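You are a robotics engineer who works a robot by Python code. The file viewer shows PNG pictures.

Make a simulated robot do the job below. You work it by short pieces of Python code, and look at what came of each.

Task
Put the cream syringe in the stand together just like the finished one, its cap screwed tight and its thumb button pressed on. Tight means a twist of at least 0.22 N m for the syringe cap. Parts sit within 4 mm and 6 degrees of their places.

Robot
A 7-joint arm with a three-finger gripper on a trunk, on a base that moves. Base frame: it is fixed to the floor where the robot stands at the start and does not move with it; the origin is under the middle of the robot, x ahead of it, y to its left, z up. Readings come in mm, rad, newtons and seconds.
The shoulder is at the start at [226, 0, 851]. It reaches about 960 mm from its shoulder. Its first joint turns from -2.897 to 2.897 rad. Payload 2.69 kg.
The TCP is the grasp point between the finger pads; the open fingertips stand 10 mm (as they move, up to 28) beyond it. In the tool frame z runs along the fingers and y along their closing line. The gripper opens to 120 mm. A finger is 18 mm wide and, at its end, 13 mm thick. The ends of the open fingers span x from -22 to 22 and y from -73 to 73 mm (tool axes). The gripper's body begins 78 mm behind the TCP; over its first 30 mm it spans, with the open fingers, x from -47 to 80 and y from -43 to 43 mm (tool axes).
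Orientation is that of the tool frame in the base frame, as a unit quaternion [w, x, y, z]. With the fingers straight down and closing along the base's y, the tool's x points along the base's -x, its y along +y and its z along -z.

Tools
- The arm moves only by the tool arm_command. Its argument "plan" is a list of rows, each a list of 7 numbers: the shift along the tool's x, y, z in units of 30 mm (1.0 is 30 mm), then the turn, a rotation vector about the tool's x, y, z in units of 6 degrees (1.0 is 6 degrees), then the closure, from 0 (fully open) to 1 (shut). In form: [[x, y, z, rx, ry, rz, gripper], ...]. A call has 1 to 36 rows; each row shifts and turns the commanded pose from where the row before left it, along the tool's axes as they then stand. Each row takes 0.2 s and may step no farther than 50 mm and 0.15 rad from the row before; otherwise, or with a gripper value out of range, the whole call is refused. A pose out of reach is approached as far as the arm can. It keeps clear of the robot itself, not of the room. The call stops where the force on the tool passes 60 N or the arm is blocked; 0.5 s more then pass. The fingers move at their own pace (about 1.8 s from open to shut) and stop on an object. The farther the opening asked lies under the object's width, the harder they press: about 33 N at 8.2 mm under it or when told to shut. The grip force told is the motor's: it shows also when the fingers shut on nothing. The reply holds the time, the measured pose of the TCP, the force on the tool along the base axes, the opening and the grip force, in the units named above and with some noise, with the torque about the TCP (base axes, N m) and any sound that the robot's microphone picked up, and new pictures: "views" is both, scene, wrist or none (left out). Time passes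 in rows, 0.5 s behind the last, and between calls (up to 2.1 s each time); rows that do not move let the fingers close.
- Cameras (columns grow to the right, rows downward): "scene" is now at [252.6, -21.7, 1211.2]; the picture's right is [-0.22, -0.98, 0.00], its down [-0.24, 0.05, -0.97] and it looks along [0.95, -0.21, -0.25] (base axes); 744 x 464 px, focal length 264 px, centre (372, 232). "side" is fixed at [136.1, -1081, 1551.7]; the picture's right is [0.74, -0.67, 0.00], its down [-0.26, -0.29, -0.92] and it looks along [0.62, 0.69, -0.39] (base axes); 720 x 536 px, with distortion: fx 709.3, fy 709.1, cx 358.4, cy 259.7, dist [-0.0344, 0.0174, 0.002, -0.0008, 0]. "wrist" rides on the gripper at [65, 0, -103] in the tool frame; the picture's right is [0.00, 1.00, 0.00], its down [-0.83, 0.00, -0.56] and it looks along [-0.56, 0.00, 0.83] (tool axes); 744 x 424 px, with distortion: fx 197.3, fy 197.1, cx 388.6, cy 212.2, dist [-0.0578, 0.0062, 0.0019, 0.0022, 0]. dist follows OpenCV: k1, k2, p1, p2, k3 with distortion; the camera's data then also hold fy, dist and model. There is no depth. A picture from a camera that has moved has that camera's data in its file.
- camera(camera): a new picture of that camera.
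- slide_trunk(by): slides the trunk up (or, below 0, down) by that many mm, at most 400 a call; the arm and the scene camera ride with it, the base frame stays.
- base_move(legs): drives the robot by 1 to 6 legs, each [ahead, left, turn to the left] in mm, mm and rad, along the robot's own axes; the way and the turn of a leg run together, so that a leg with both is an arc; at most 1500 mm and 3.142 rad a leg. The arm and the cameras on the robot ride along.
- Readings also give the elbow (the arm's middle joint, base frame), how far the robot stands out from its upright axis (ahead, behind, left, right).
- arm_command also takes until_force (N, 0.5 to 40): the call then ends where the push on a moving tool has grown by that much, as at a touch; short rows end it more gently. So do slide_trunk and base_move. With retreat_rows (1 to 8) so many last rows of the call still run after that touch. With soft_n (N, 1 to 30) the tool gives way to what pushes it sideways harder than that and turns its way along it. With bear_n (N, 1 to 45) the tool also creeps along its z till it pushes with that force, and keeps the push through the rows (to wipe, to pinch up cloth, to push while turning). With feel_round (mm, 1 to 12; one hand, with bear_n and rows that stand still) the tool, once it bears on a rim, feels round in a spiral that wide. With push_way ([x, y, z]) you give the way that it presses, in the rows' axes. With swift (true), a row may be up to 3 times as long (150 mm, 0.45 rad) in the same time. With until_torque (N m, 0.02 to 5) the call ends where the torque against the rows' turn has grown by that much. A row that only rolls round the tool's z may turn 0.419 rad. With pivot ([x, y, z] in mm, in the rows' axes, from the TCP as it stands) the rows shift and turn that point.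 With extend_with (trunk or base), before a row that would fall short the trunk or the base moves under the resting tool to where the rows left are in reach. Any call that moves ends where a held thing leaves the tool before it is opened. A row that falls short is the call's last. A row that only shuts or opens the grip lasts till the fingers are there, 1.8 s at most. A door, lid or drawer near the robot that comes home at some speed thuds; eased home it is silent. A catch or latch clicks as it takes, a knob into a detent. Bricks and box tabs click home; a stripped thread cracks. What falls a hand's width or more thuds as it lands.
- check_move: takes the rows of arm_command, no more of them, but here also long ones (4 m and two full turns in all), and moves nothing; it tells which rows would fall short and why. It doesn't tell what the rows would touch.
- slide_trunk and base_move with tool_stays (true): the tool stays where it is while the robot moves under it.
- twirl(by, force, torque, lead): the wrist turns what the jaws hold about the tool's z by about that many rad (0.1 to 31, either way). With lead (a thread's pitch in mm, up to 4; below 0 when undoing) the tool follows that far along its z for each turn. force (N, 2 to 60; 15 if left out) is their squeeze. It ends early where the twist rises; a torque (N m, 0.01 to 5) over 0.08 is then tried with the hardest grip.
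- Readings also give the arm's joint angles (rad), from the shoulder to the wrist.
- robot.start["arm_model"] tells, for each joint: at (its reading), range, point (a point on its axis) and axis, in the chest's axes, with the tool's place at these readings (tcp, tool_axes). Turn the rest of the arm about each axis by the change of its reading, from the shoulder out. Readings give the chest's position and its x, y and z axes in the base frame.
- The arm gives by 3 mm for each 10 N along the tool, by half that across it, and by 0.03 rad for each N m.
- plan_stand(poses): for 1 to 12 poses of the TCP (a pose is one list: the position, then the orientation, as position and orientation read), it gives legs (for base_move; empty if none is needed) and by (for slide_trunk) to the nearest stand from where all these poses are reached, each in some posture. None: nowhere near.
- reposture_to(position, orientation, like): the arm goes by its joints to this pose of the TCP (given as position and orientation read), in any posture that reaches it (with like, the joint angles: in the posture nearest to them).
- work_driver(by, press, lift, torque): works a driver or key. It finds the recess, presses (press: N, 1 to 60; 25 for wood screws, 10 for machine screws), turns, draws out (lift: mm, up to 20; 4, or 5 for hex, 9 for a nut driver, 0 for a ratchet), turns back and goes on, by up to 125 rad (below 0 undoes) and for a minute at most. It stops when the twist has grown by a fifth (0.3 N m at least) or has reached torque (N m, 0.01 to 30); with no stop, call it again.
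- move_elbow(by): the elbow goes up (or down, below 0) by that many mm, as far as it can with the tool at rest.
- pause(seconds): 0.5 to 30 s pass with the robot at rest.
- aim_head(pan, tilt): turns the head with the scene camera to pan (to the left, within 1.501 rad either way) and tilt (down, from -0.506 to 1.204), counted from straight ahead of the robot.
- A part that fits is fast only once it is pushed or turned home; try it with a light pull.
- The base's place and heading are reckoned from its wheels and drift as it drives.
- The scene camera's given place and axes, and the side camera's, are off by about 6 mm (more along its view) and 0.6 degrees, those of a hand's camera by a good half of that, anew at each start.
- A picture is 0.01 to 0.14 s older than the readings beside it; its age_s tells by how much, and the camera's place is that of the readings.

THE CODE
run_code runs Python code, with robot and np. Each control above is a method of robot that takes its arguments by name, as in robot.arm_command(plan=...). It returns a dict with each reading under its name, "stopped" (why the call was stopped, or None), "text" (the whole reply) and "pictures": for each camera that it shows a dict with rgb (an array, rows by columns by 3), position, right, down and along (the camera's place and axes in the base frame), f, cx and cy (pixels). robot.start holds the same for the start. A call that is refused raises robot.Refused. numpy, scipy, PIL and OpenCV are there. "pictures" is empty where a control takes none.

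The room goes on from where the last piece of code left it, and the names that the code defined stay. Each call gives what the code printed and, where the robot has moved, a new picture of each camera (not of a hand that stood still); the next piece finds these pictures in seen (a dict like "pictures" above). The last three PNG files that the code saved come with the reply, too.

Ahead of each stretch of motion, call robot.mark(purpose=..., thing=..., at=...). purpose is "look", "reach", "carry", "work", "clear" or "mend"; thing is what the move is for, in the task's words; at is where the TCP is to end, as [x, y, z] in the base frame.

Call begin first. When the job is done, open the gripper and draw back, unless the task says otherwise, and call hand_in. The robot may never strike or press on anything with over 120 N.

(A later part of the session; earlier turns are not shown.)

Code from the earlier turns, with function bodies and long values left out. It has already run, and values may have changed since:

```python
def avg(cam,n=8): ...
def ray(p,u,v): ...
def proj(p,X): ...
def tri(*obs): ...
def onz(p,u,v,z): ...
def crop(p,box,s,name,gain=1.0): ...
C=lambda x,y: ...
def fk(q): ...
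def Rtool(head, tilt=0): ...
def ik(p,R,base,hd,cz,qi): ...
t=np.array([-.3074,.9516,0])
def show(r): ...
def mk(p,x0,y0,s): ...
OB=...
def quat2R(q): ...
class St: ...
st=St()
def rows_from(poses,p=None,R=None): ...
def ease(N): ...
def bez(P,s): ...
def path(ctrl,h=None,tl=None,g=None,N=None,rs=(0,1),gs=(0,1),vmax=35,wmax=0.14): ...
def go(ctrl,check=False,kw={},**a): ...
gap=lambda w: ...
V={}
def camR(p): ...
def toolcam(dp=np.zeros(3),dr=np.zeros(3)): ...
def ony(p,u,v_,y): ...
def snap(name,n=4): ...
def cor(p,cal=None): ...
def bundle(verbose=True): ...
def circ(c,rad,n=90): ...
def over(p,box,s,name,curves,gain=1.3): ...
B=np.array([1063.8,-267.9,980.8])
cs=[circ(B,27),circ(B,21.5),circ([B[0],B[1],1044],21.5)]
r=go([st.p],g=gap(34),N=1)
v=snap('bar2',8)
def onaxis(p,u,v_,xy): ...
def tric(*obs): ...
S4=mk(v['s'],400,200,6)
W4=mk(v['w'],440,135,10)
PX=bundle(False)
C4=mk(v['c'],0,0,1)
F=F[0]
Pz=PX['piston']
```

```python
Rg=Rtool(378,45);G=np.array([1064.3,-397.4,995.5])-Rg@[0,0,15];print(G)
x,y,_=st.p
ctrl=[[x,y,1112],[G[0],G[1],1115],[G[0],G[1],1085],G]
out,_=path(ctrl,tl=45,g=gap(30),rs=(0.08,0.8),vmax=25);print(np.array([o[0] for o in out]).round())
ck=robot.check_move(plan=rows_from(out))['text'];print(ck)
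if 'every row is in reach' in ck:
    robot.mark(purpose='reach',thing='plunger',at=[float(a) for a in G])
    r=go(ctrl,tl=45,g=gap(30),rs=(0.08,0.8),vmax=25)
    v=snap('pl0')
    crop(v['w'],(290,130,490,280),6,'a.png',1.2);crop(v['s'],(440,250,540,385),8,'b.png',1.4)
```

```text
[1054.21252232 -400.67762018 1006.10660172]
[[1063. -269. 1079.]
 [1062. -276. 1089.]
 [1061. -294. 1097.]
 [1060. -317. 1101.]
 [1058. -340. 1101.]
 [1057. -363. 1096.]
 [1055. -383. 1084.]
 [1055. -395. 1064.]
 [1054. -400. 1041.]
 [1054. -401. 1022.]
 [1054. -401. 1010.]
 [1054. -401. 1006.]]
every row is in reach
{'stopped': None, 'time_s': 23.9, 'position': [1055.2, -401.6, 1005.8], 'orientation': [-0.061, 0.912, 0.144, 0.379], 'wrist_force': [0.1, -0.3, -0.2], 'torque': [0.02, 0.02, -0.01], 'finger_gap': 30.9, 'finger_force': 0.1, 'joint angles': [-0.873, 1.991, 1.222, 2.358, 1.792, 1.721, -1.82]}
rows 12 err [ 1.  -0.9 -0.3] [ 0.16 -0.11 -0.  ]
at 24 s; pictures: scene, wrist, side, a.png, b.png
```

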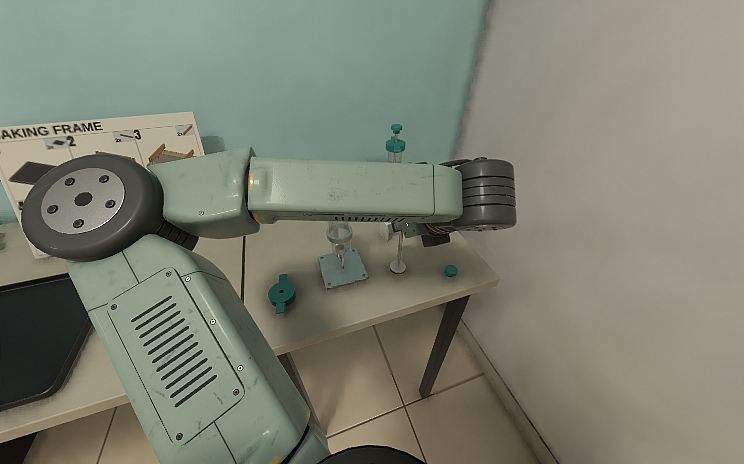

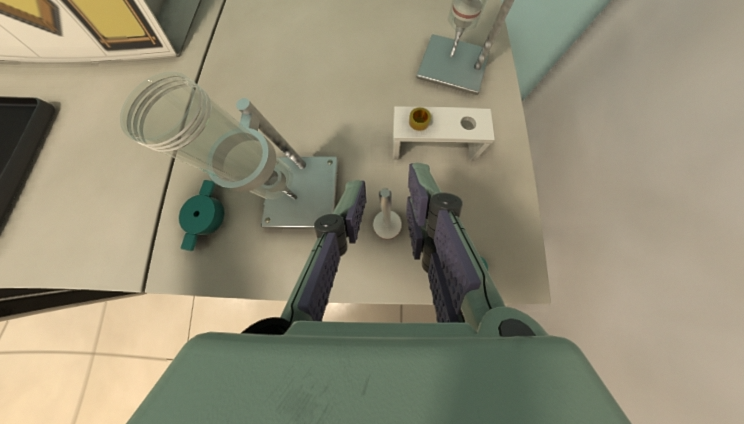

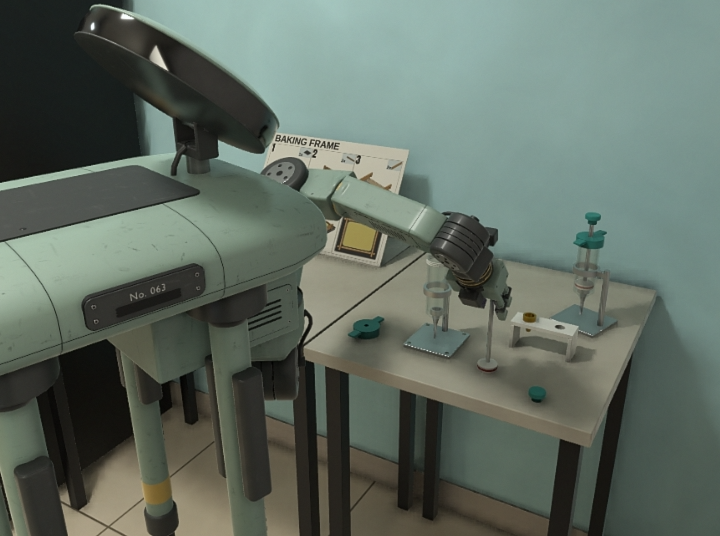

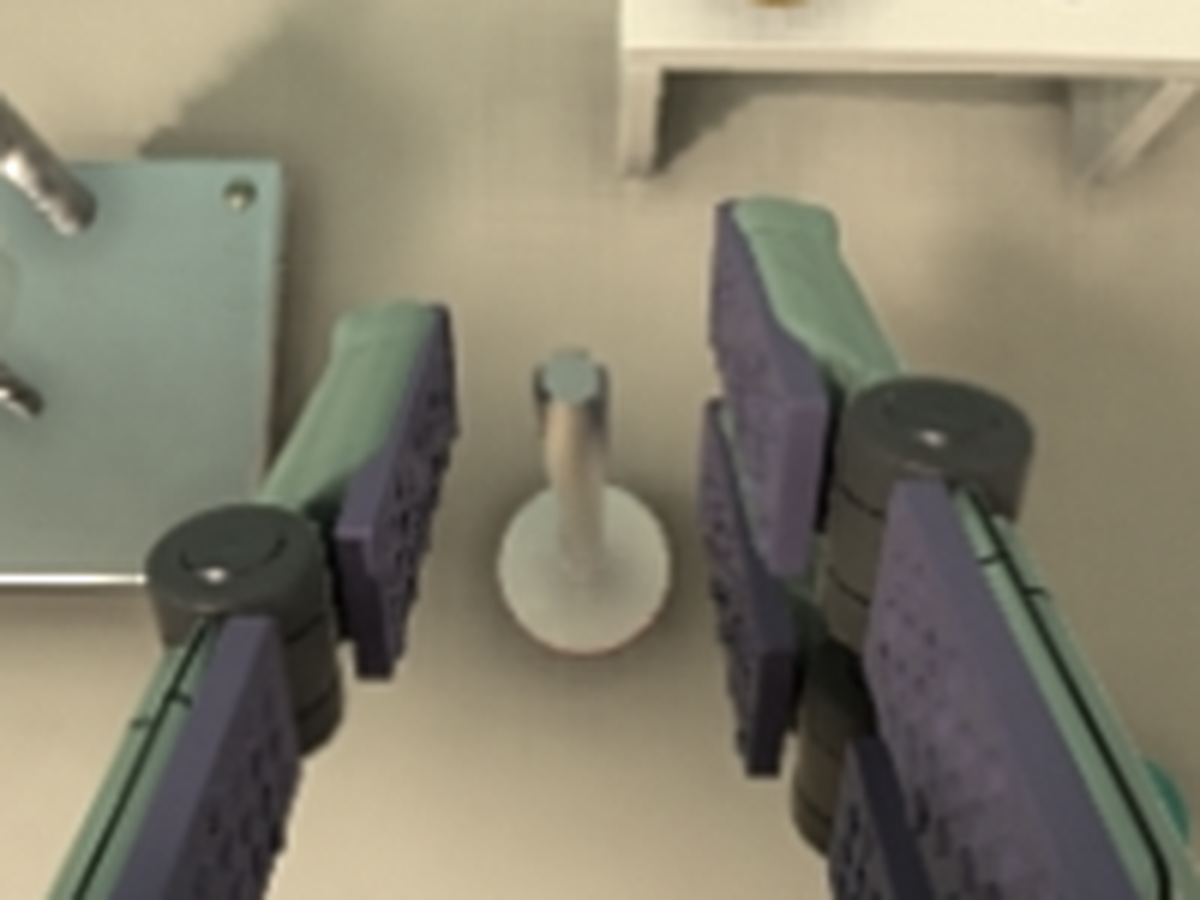

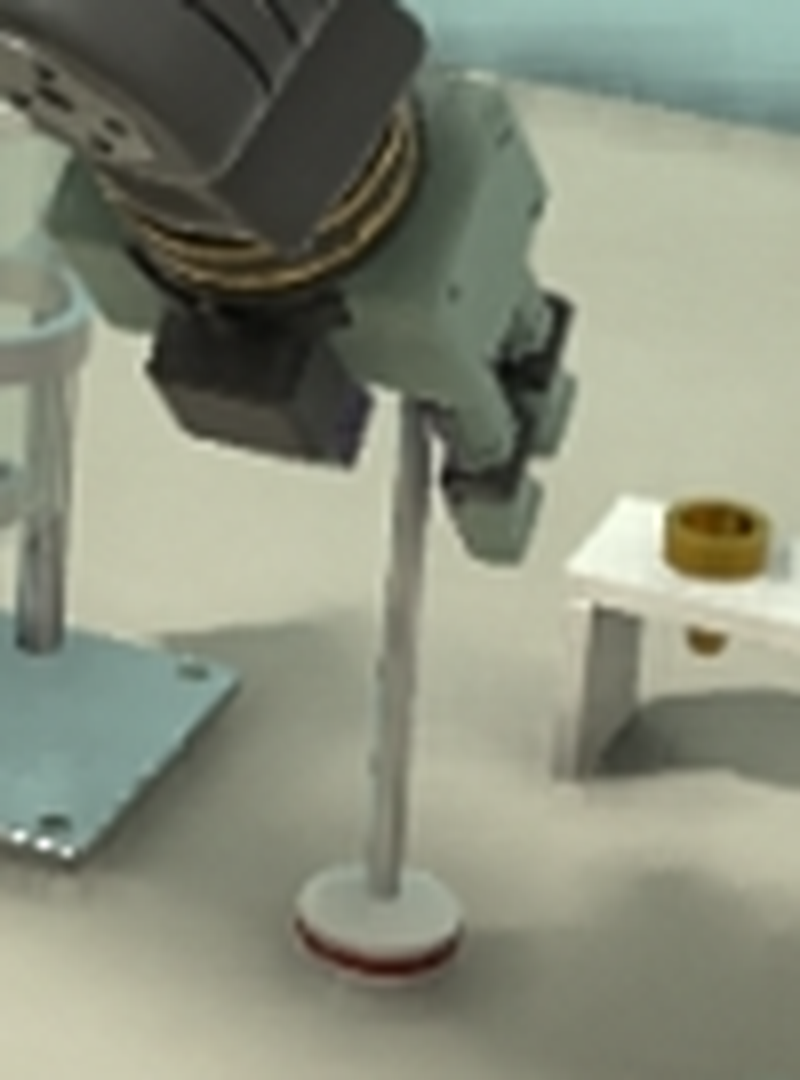

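```python
W5=mk(v['w'],290,130,6)
OB['rodtop'].append(W5(571,376));OB['piston'].append(W5(584,566));OB['s3'].append(W5(239,194))
robot.mark(purpose='reach',thing='plunger',at=[float(a) for a in G])
r=go([st.p+1.1*t],g=1.0,N=4)
v=snap('pl1')
crop(v['w'],(290,130,490,280),6,'a.png',1.2);crop(v['s'],(440,250,540,385),8,'b.png',1.4);crop(v['w'],(110,60,330,260),5,'c.png',1.2)
```

```text
{'stopped': None, 'time_s': 30.3, 'position': [1054.1, -399.7, 1005.0], 'orientation': [-0.06, 0.912, 0.143, 0.379], 'wrist_force': [0.2, -0.3, -0.3], 'torque': [0.0, 0.03, 0.03], 'finger_gap': 8.0, 'finger_force': 11.6, 'joint angles': [-0.88, 1.99, 1.22, 2.36, 1.794, 1.719, -1.815]}
rows 4 err [ 0.2 -0.1 -1.1] [ 0.1  -0.12 -0.15]
at 30 s; pictures: scene, wrist, side, a.png, b.png, c.png
```

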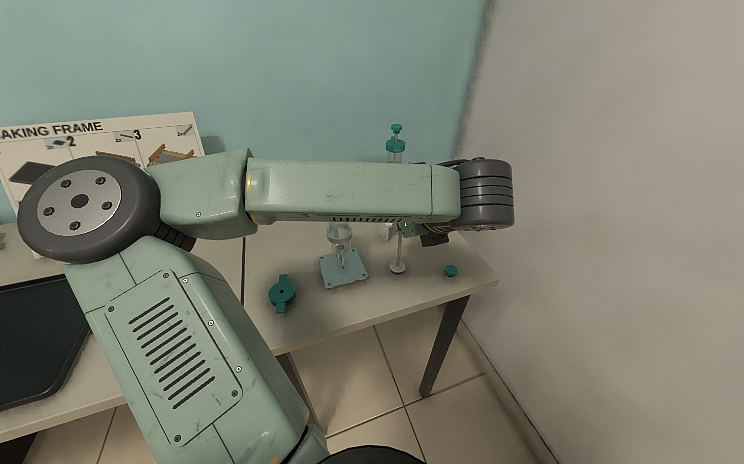

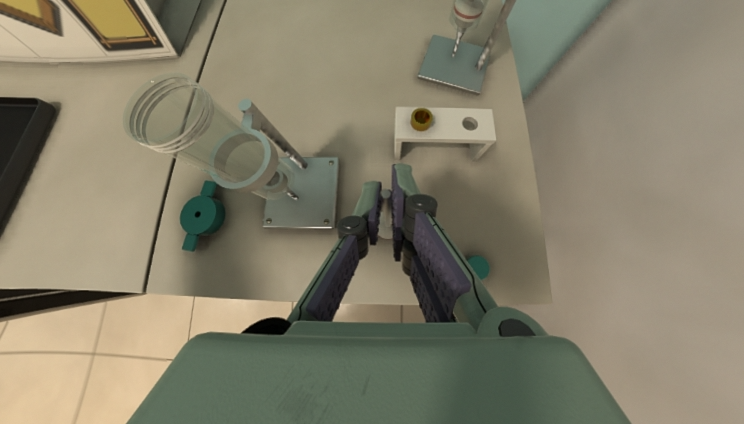

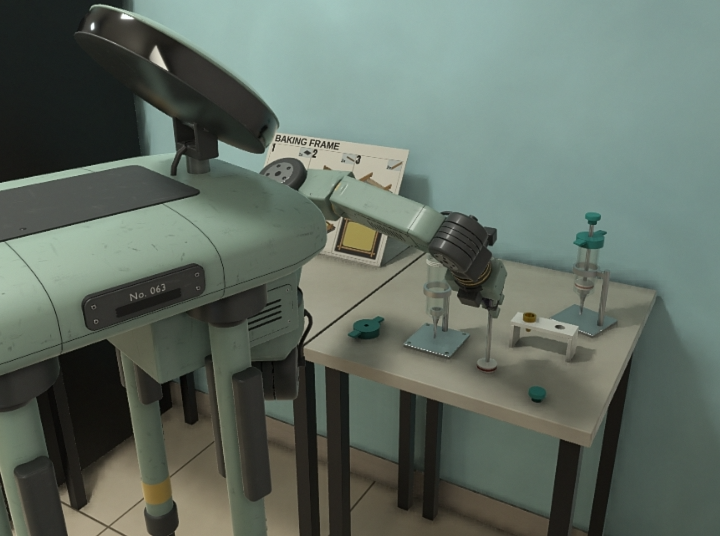

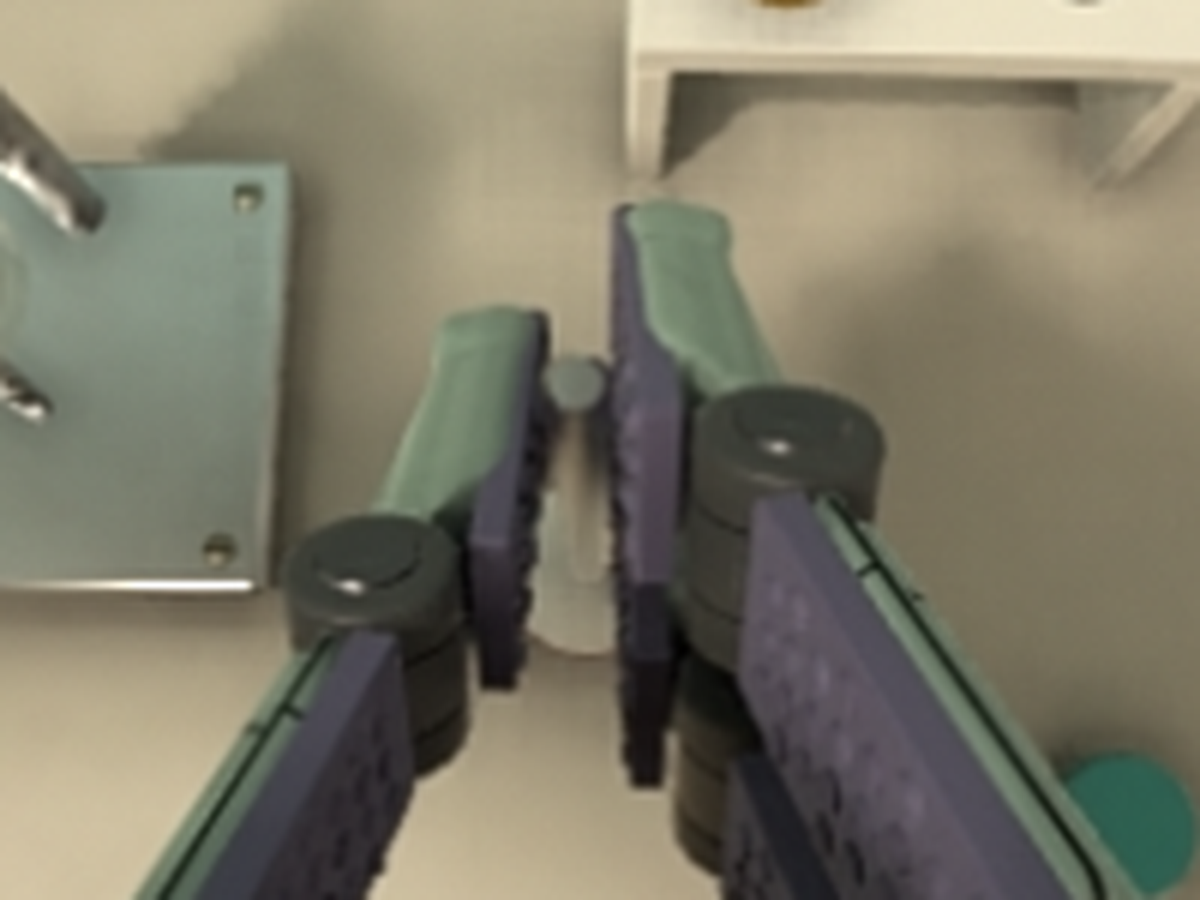

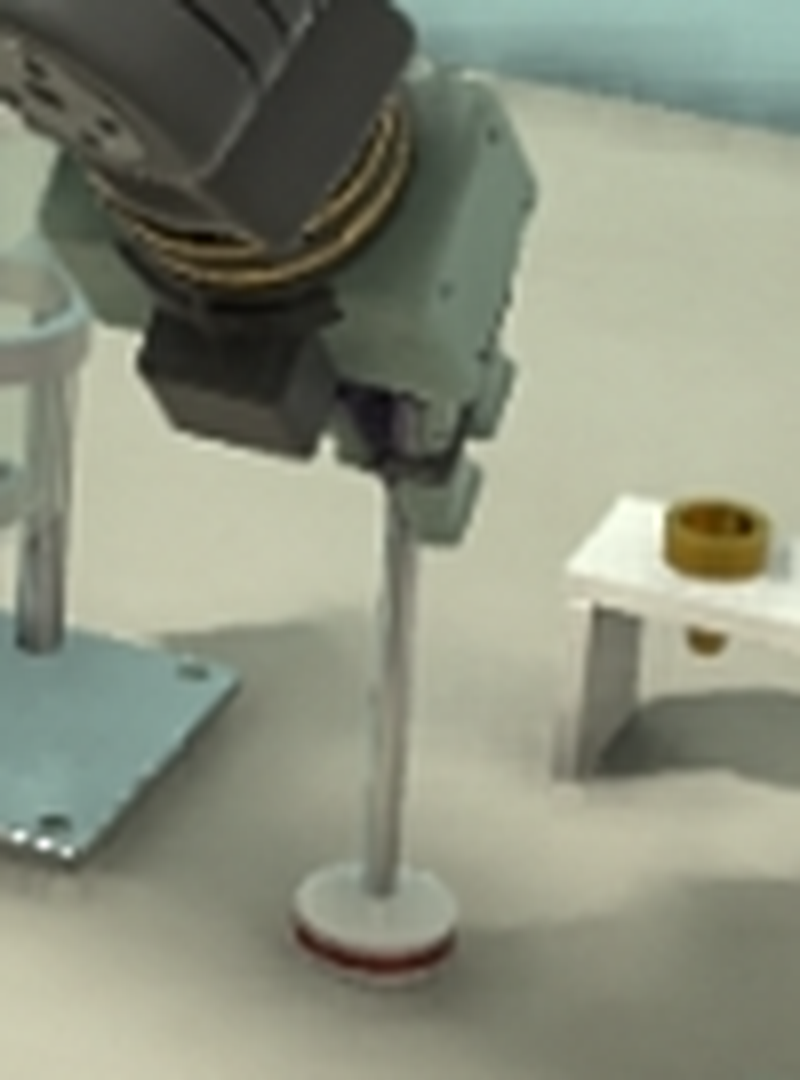

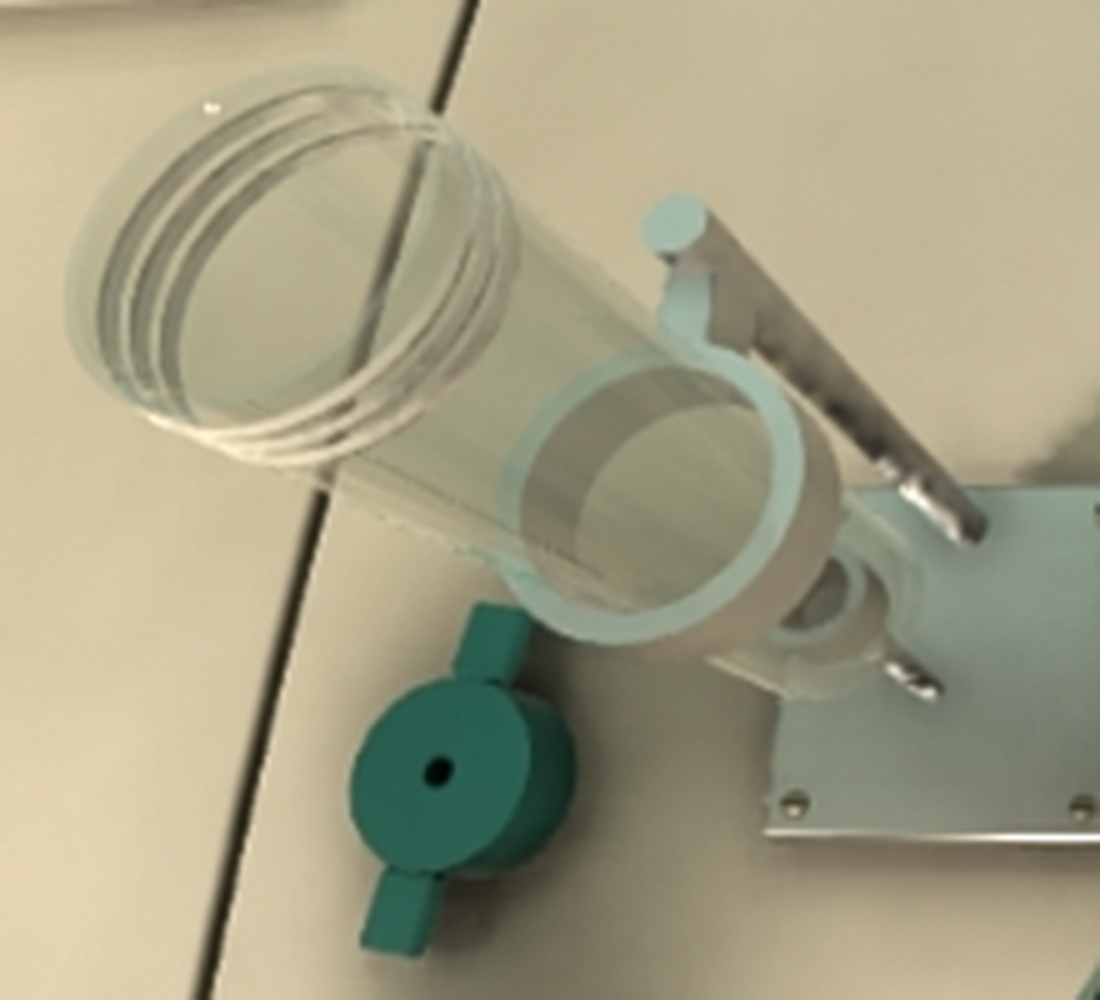

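```python
W6=mk(v['w'],110,60,5)
OB['cap'].append(W6(438,771));OB['s1'].append(W6(795,804));OB['s2'].append(W6(1083,808))
x,y,_=st.p;Gp=st.p.copy();T=np.array([x+0.2,y+128.8,1198])
ctrl=[[x,y,1150],[x,y+10,1225],[T[0],T[1]-15,1228],T]
out,_=path(ctrl,vmax=25);print(np.array([o[0] for o in out]).round())
ck=robot.check_move(plan=rows_from(out))['text'];print(ck)
if 'every row is in reach' in ck:
    robot.mark(purpose='carry',thing='plunger',at=[float(T[0]),float(T[1]),1082.])
    r=go(ctrl,vmax=25)
    v=snap('pl2',6)
    crop(v['w'],(330,170,450,280),9,'a.png',1.2);crop(v['s'],(400,160,480,310),7,'b.png',1.4);crop(v['c'],(295,110,375,260),7,'c.png',1.4)
```

```text
[[1054. -400. 1010.]
 [1054. -400. 1022.]
 [1054. -399. 1043.]
 [1054. -398. 1067.]
 [1054. -397. 1092.]
 [1054. -393. 1116.]
 [1054. -388. 1140.]
 [1054. -379. 1163.]
 [1054. -367. 1184.]
 [1054. -349. 1200.]
 [1054. -327. 1211.]
 [1054. -303. 1213.]
 [1054. -283. 1209.]
 [1054. -273. 1201.]
 [1054. -271. 1198.]]
every row is in reach
{'stopped': None, 'time_s': 33.6, 'position': [1054.2, -271.4, 1198.3], 'orientation': [-0.06, 0.912, 0.143, 0.379], 'wrist_force': [-0.7, 0.4, -0.7], 'torque': [-0.01, 0.0, 0.01], 'finger_gap': 8.0, 'finger_force': 11.5, 'joint angles': [-1.157, 1.963, 0.742, 2.028, 1.606, 1.878, -1.223]}
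rows 15 err [ 0.1 -0.6  0.3] [ 0.1  -0.12 -0.15]
at 34 s; pictures: scene, wrist, side, a.png, b.png, c.png
```

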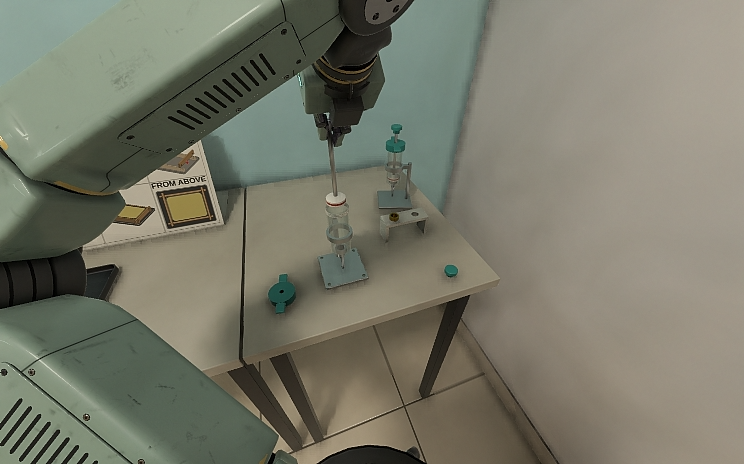

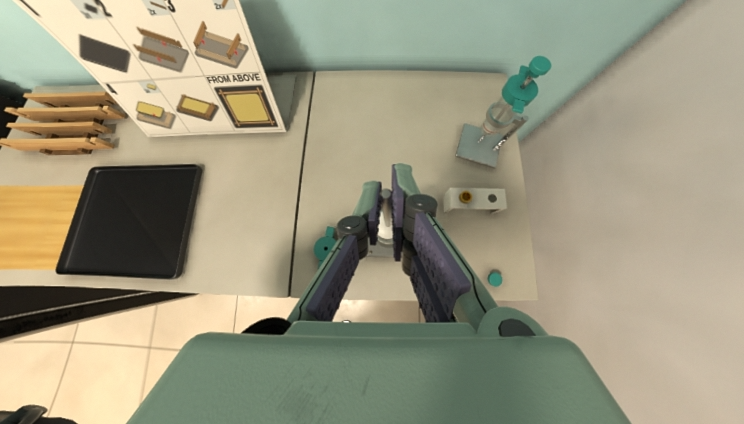

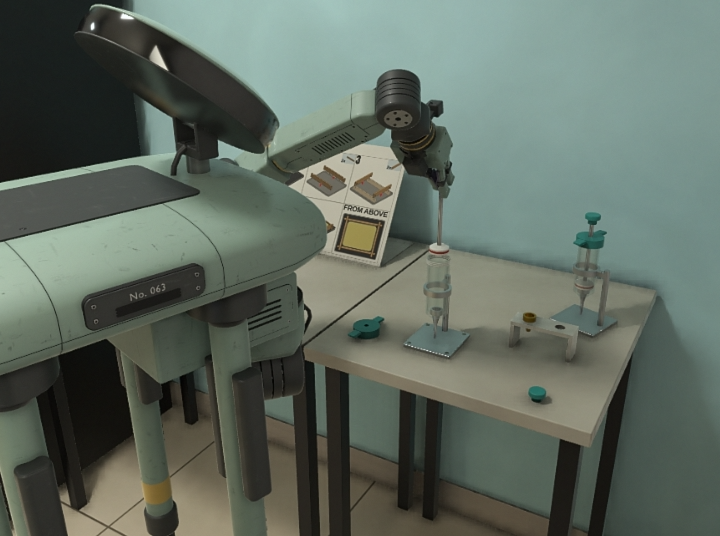

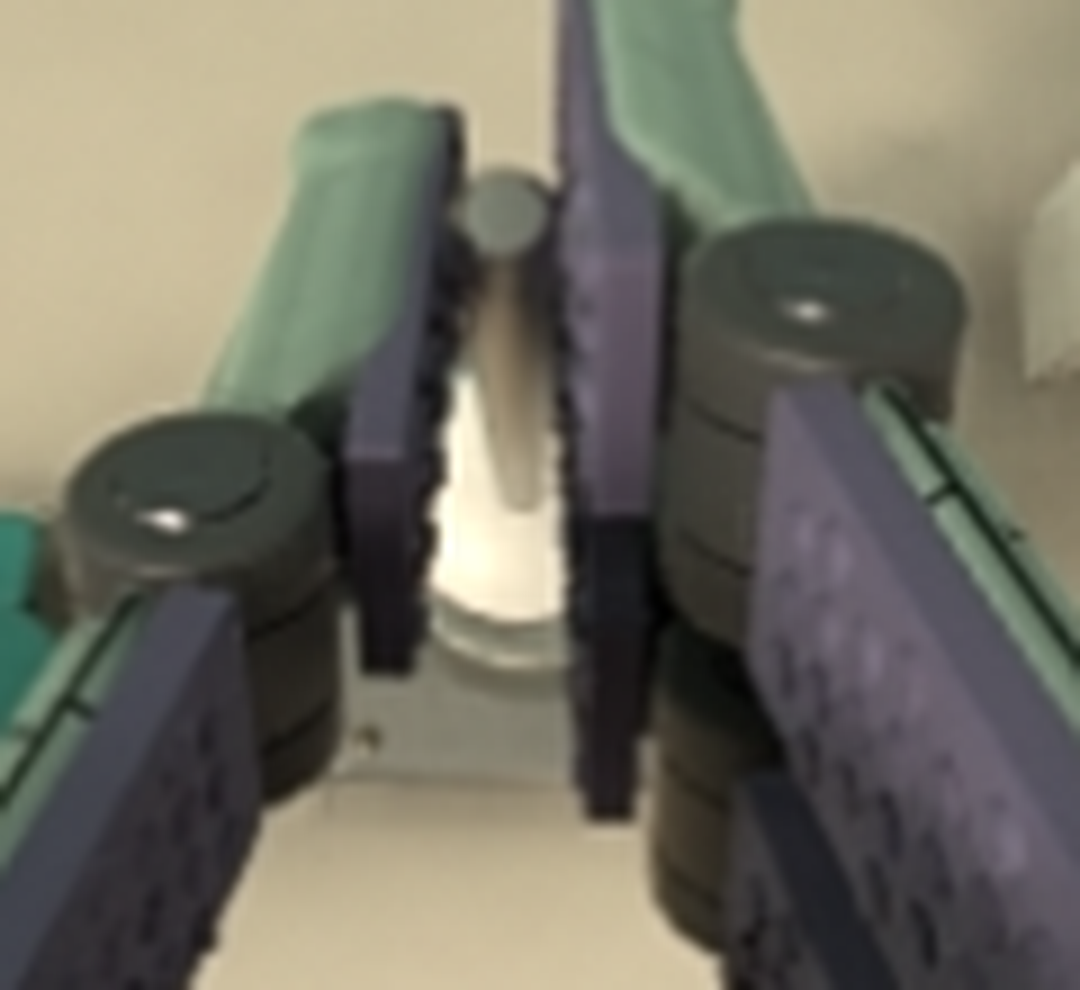

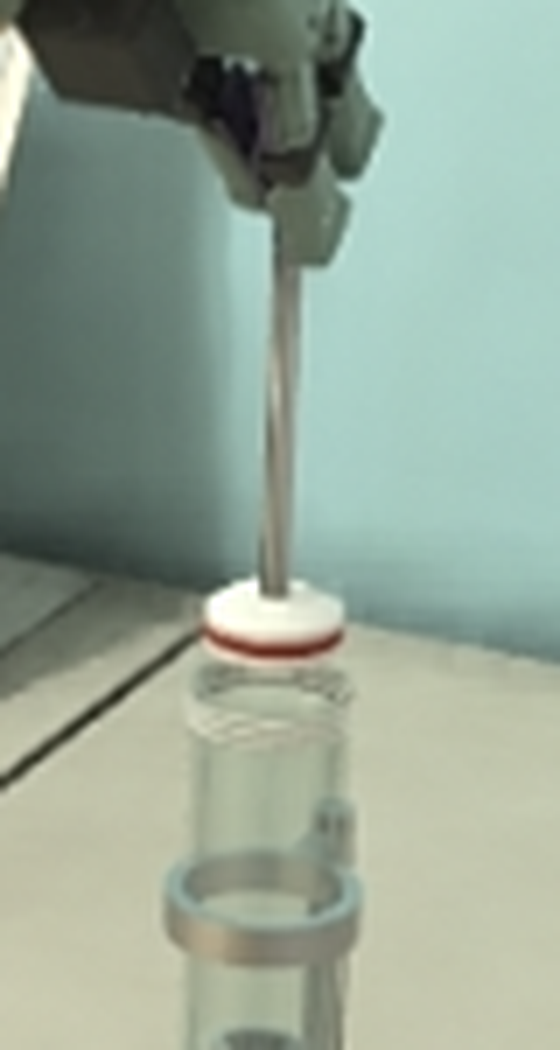

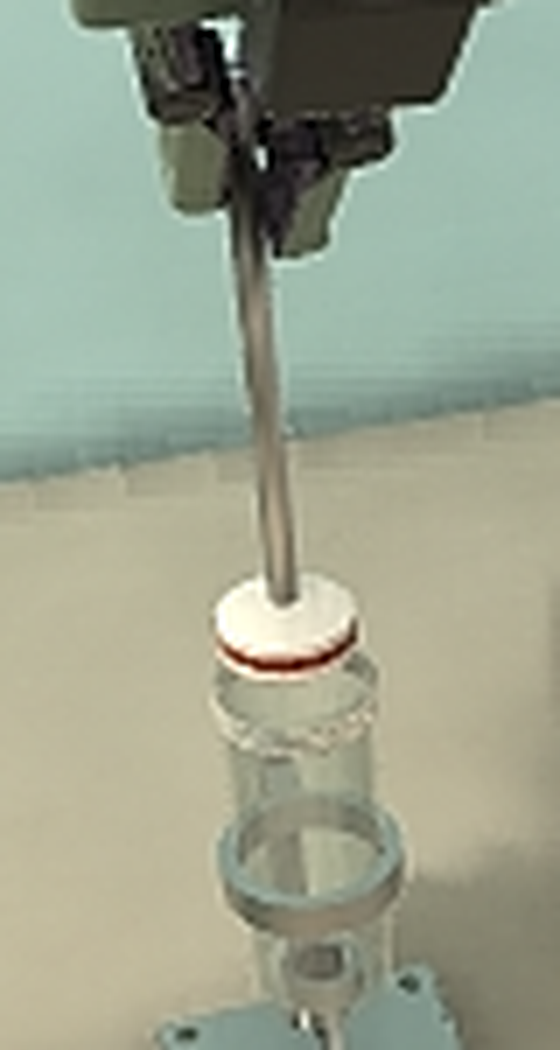

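```python
W7=mk(v['w'],330,170,9);S7=mk(v['s'],400,160,7);C7=mk(v['c'],295,110,7)
OB['pist2']=[W7(523,486),S7(274,595),C7(283,598)]
OB['ring']+=[S7(263,892),C7(310,852)]
PX=bundle()
P2=PX['pist2'];B=np.array([1064.2,-267.8,980.8])
cs=[circ([P2[0],P2[1],1058],19),circ([B[0],B[1],1038],22),circ(B,27)]
over(v['s'],(415,232,465,305),14,'b.png',cs);over(v['c'],(312,182,362,250),14,'c.png',cs)
over(V['pl1']['w'],(110,60,330,260),5,'a.png',[circ([B[0],B[1],1043],22),circ([B[0],B[1],1043],19.5),circ(B,27),circ(B,22)],1.2)
```

```text
{'w': array([ 1.58, -3.08, -2.36,  0.03,  0.03, -0.18]), 'c': array([-2.37, -2.71,  5.07, -0.56,  0.36, -0.31]), 's': array([-0.05, -4.4 , -3.56, -0.17, -0.16,  0.52])} [10.2 27.7 48.   1.9] rms 1.08
wrist cam in tool [  68.7    1.4 -103.6]
button [1045.9 -518.3  877.7] [0.4, 0.2, 0.1, 0.3]
rodtop [1063.8 -397.1 1010. ] [0.2, 1.0, 0.4, 1.1, 0.5, 0.4]
piston [1064.5 -397.6  872.1] [0.3, 0.2, 0.5, 0.7, 0.1, 1.3, 1.0]
gold [1188.5 -396.3  927. ] [0.7, 0.2, 0.2, 0.4, 0.3]
silver [1207.2 -453.7  926.1] [0.4, 0.5, 0.1, 1.0, 0.9]
cap [ 994.1 -143.   876.2] [0.4, 0.0, 0.3, 0.3, 0.3]
s1 [1017.6 -240.7  868.4] [0.7, 0.1, 0.3, 0.3, 0.7]
s2 [1042.1 -317.   868. ] [0.4, 0.1, 0.2, 0.1, 0.5]
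s3 [1123.1 -291.   867.8] [0.5, 0.1, 0.2, 0.1, 0.3, 0.2, 0.2]
ring [1064.6 -267.7  980.9] [0.3, 0.4, 0.2, 0.1, 0.3, 0.2, 0.1]
s4 [1099.1 -214.3  868.1] [0.1, 0.1, 0.1, 0.2]
nzc [1066.8 -265.6 1123.8] [0.1, 1.0, 0.6]
nzt [1067.7 -266.1 1062.4] [0.1, 0.3, 0.1]
pist2 [1065.5 -267.2 1068.3] [0.1, 0.1, 0.2]
at 34 s; pictures: b.png, c.png, a.png
```

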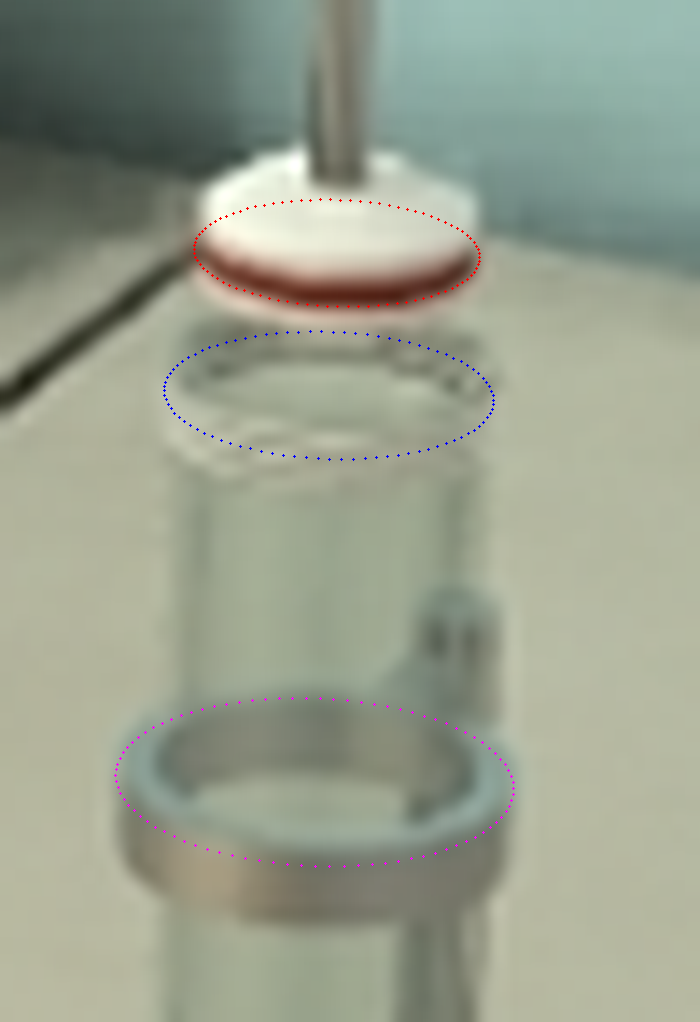

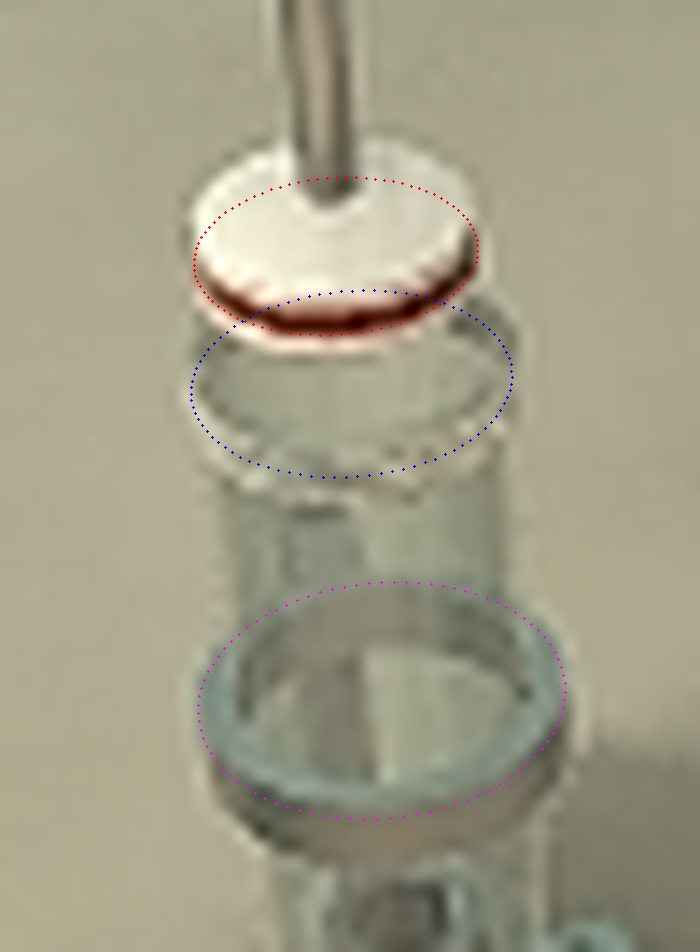

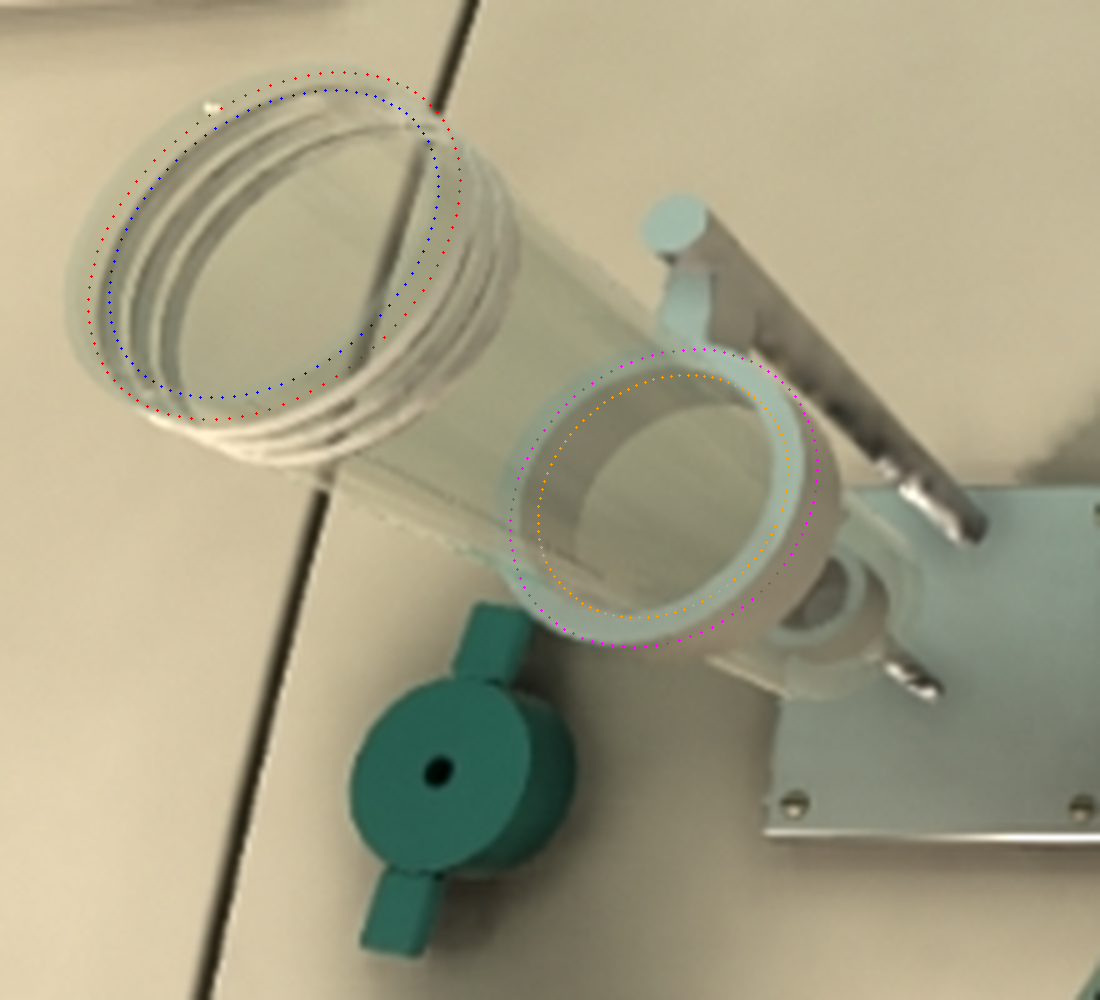

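```python
x,y=st.p[0]-0.9,st.p[1]-0.3
robot.mark(purpose='carry',thing='plunger',at=[float(x),float(y),1080.5])
r=go([[x,y,1196],[x,y,1194],[x,y,1190],[x,y,1079]],vmax=6,kw=dict(until_force=5))
v=snap('pl3',6)
crop(v['w'],(330,170,450,280),9,'a.png',1.2);crop(v['s'],(400,190,480,345),7,'b.png',1.4);crop(v['c'],(295,130,375,280),7,'c.png',1.4)
```

```text
{'stopped': "stopped in row 23: the force on the tool changed by as much as was asked; the commanded pose now lies on the row's line, as far along as the tool got", 'time_s': 39.6, 'position': [1054.4, -272.0, 1082.0], 'orientation': [-0.061, 0.912, 0.144, 0.379], 'wrist_force': [0.5, 0.6, 1.1], 'torque': [0.01, -0.02, 0.01], 'finger_gap': 8.0, 'finger_force': 11.3, 'joint angles': [-1.258, 1.862, 0.93, 2.307, 1.707, 1.712, -1.382]}
time_s: 39.6
position: [1054.4, -272.0, 1082.0]
orientation: [-0.061, 0.912, 0.144, 0.379]
wrist_force: [0.5, 0.6, 1.1]
torque: [0.01, -0.02, 0.01]
finger_gap: 8.0
finger_force: 11.3
joint angles: [-1.258, 1.862, 0.93, 2.307, 1.707, 1.712, -1.382]
elbow: [751.6, -5.5, 1144.4]
joints allow a turn about the tool's z of: [4.363, -1.571]
trunk travel left (down, up): [-597.0, 16.0]
robot x, y, heading: [394.4, -320.7, 0.001]
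stands out: [696.0, 306.0, 377.0, 306.0]
chest position: [520.0, -320.9, 1019.4]
chest axes: [[1.0, 0.001, 0.0001], [-0.001, 1.0, 0.0], [-0.0001, 0.0, 1.0]]
head pan, tilt: [-0.03, 0.7]
stopped in row 23: the force on the tool changed by as much as was asked; the commanded pose now lies on the row's line, as far along as the tool got
rows 23 err [ 1.2 -0.9  3. ] [ 0.16 -0.11 -0.  ]
at 40 s; pictures: scene, wrist, side, a.png, b.png, c.png
```

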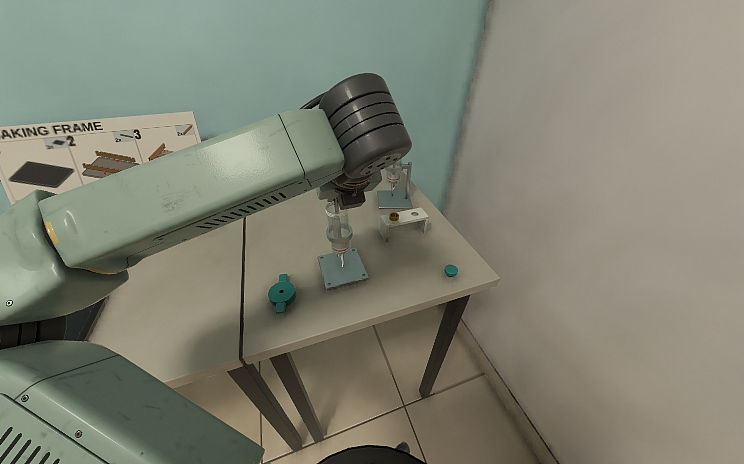

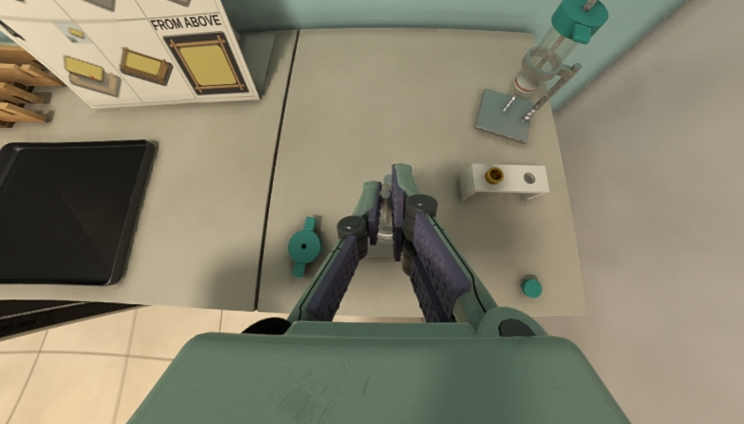

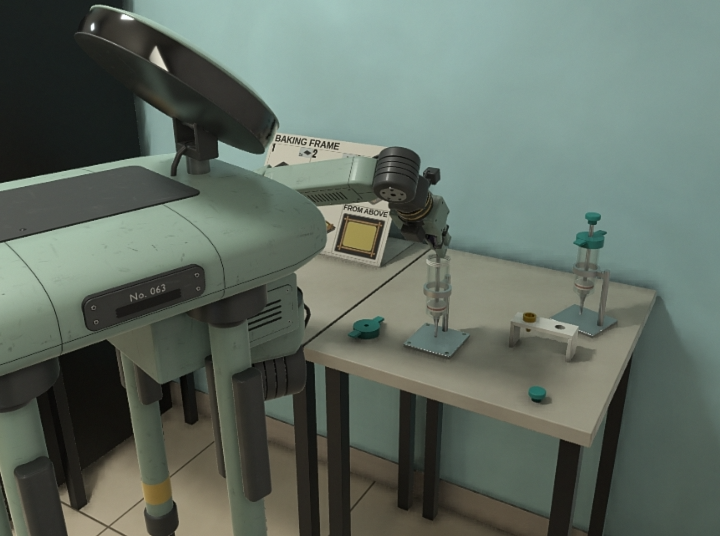

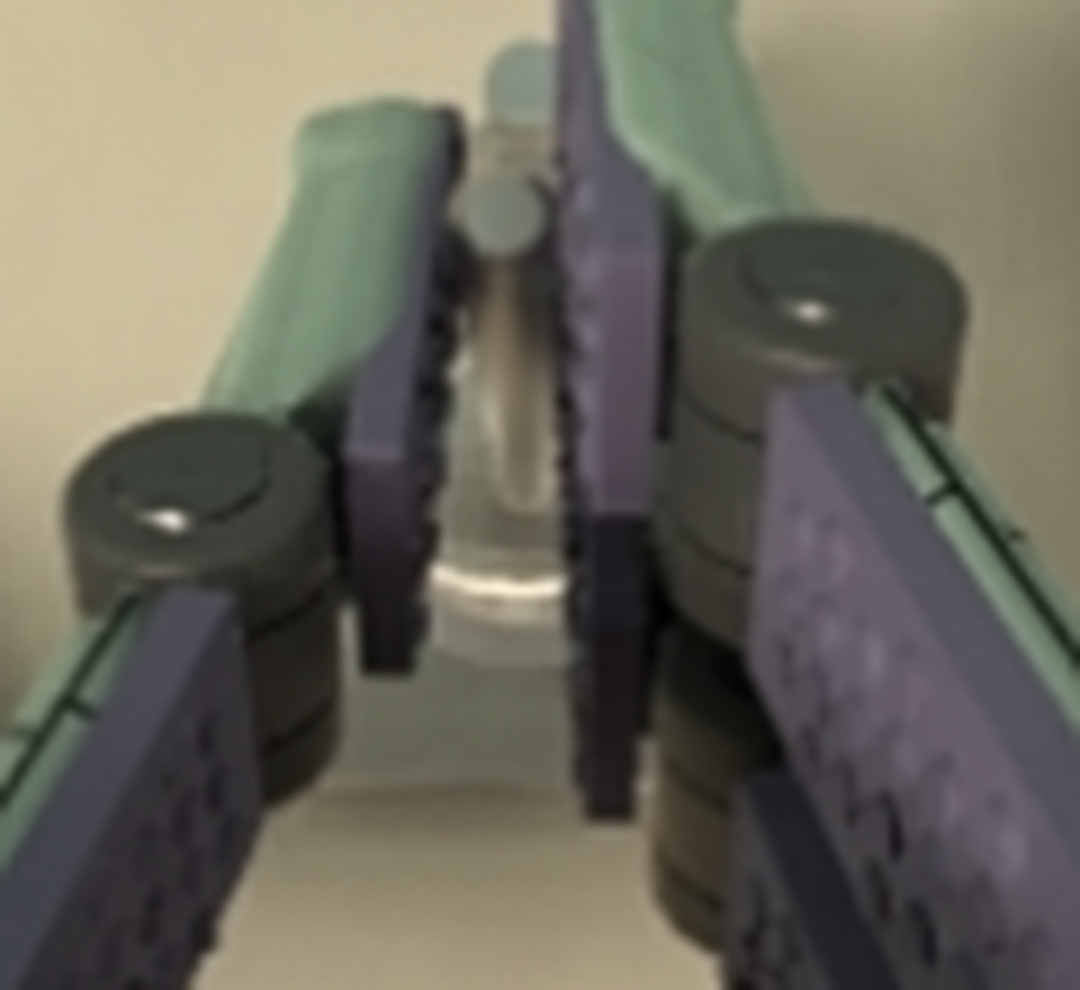

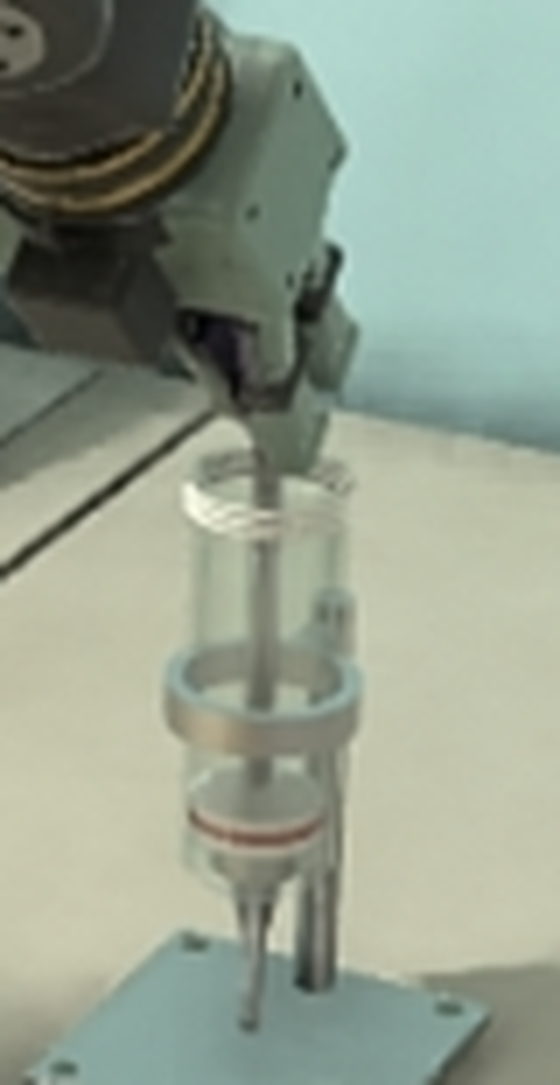

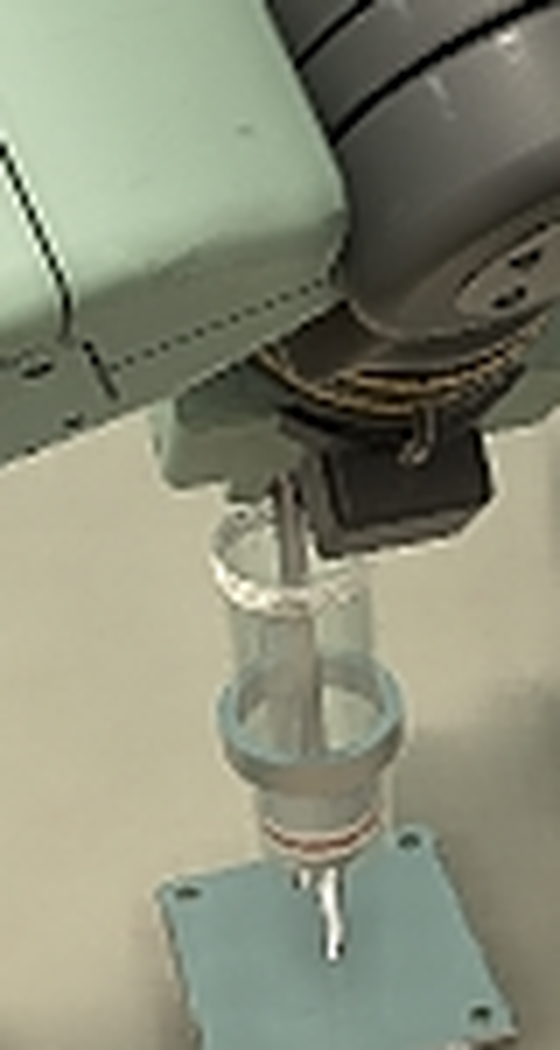

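```python
st.p=np.array([x,y,1082.]);st.R=Rtool(378,45)
robot.mark(purpose='clear',thing='plunger',at=[1058,-262,1132])
r=go([st.p],g=gap(28),N=1)
r=go([[x,y,1115],[1058,-262,1132]],tl=15,g=gap(60),rs=(0.1,1),wmax=0.148)
v=snap('rod0',8)
crop(v['w'],(330,130,450,240),9,'a.png',1.2);crop(v['s'],(400,190,480,345),7,'b.png',1.4);crop(v['c'],(295,130,375,280),7,'c.png',1.4)
```

```text
{'stopped': None, 'time_s': 40.4, 'position': [1054.4, -269.2, 1080.5], 'orientation': [-0.061, 0.912, 0.144, 0.379], 'wrist_force': [0.2, 0.6, -0.1], 'torque': [0.01, 0.01, 0.01], 'finger_gap': 27.9, 'finger_force': 0.0, 'joint angles': [-1.26, 1.861, 0.93, 2.307, 1.707, 1.712, -1.379]}
rows 1 err [ 1.2  1.9 -1.5] [ 0.16 -0.11 -0.  ]
{'stopped': None, 'time_s': 42.1, 'position': [1058.1, -262.1, 1132.2], 'orientation': [-0.022, 0.979, 0.156, 0.127], 'wrist_force': [0.7, 0.5, 0.3], 'torque': [-0.02, -0.03, 0.01], 'finger_gap': 60.0, 'finger_force': 0.1, 'joint angles': [-1.11, 1.988, 0.956, 1.766, 1.243, 1.93, -1.14]}
rows 6 err [ 0.1 -0.1  0.2] [0.13 0.24 0.13]
at 42 s; pictures: scene, wrist, side, a.png, b.png, c.png
```

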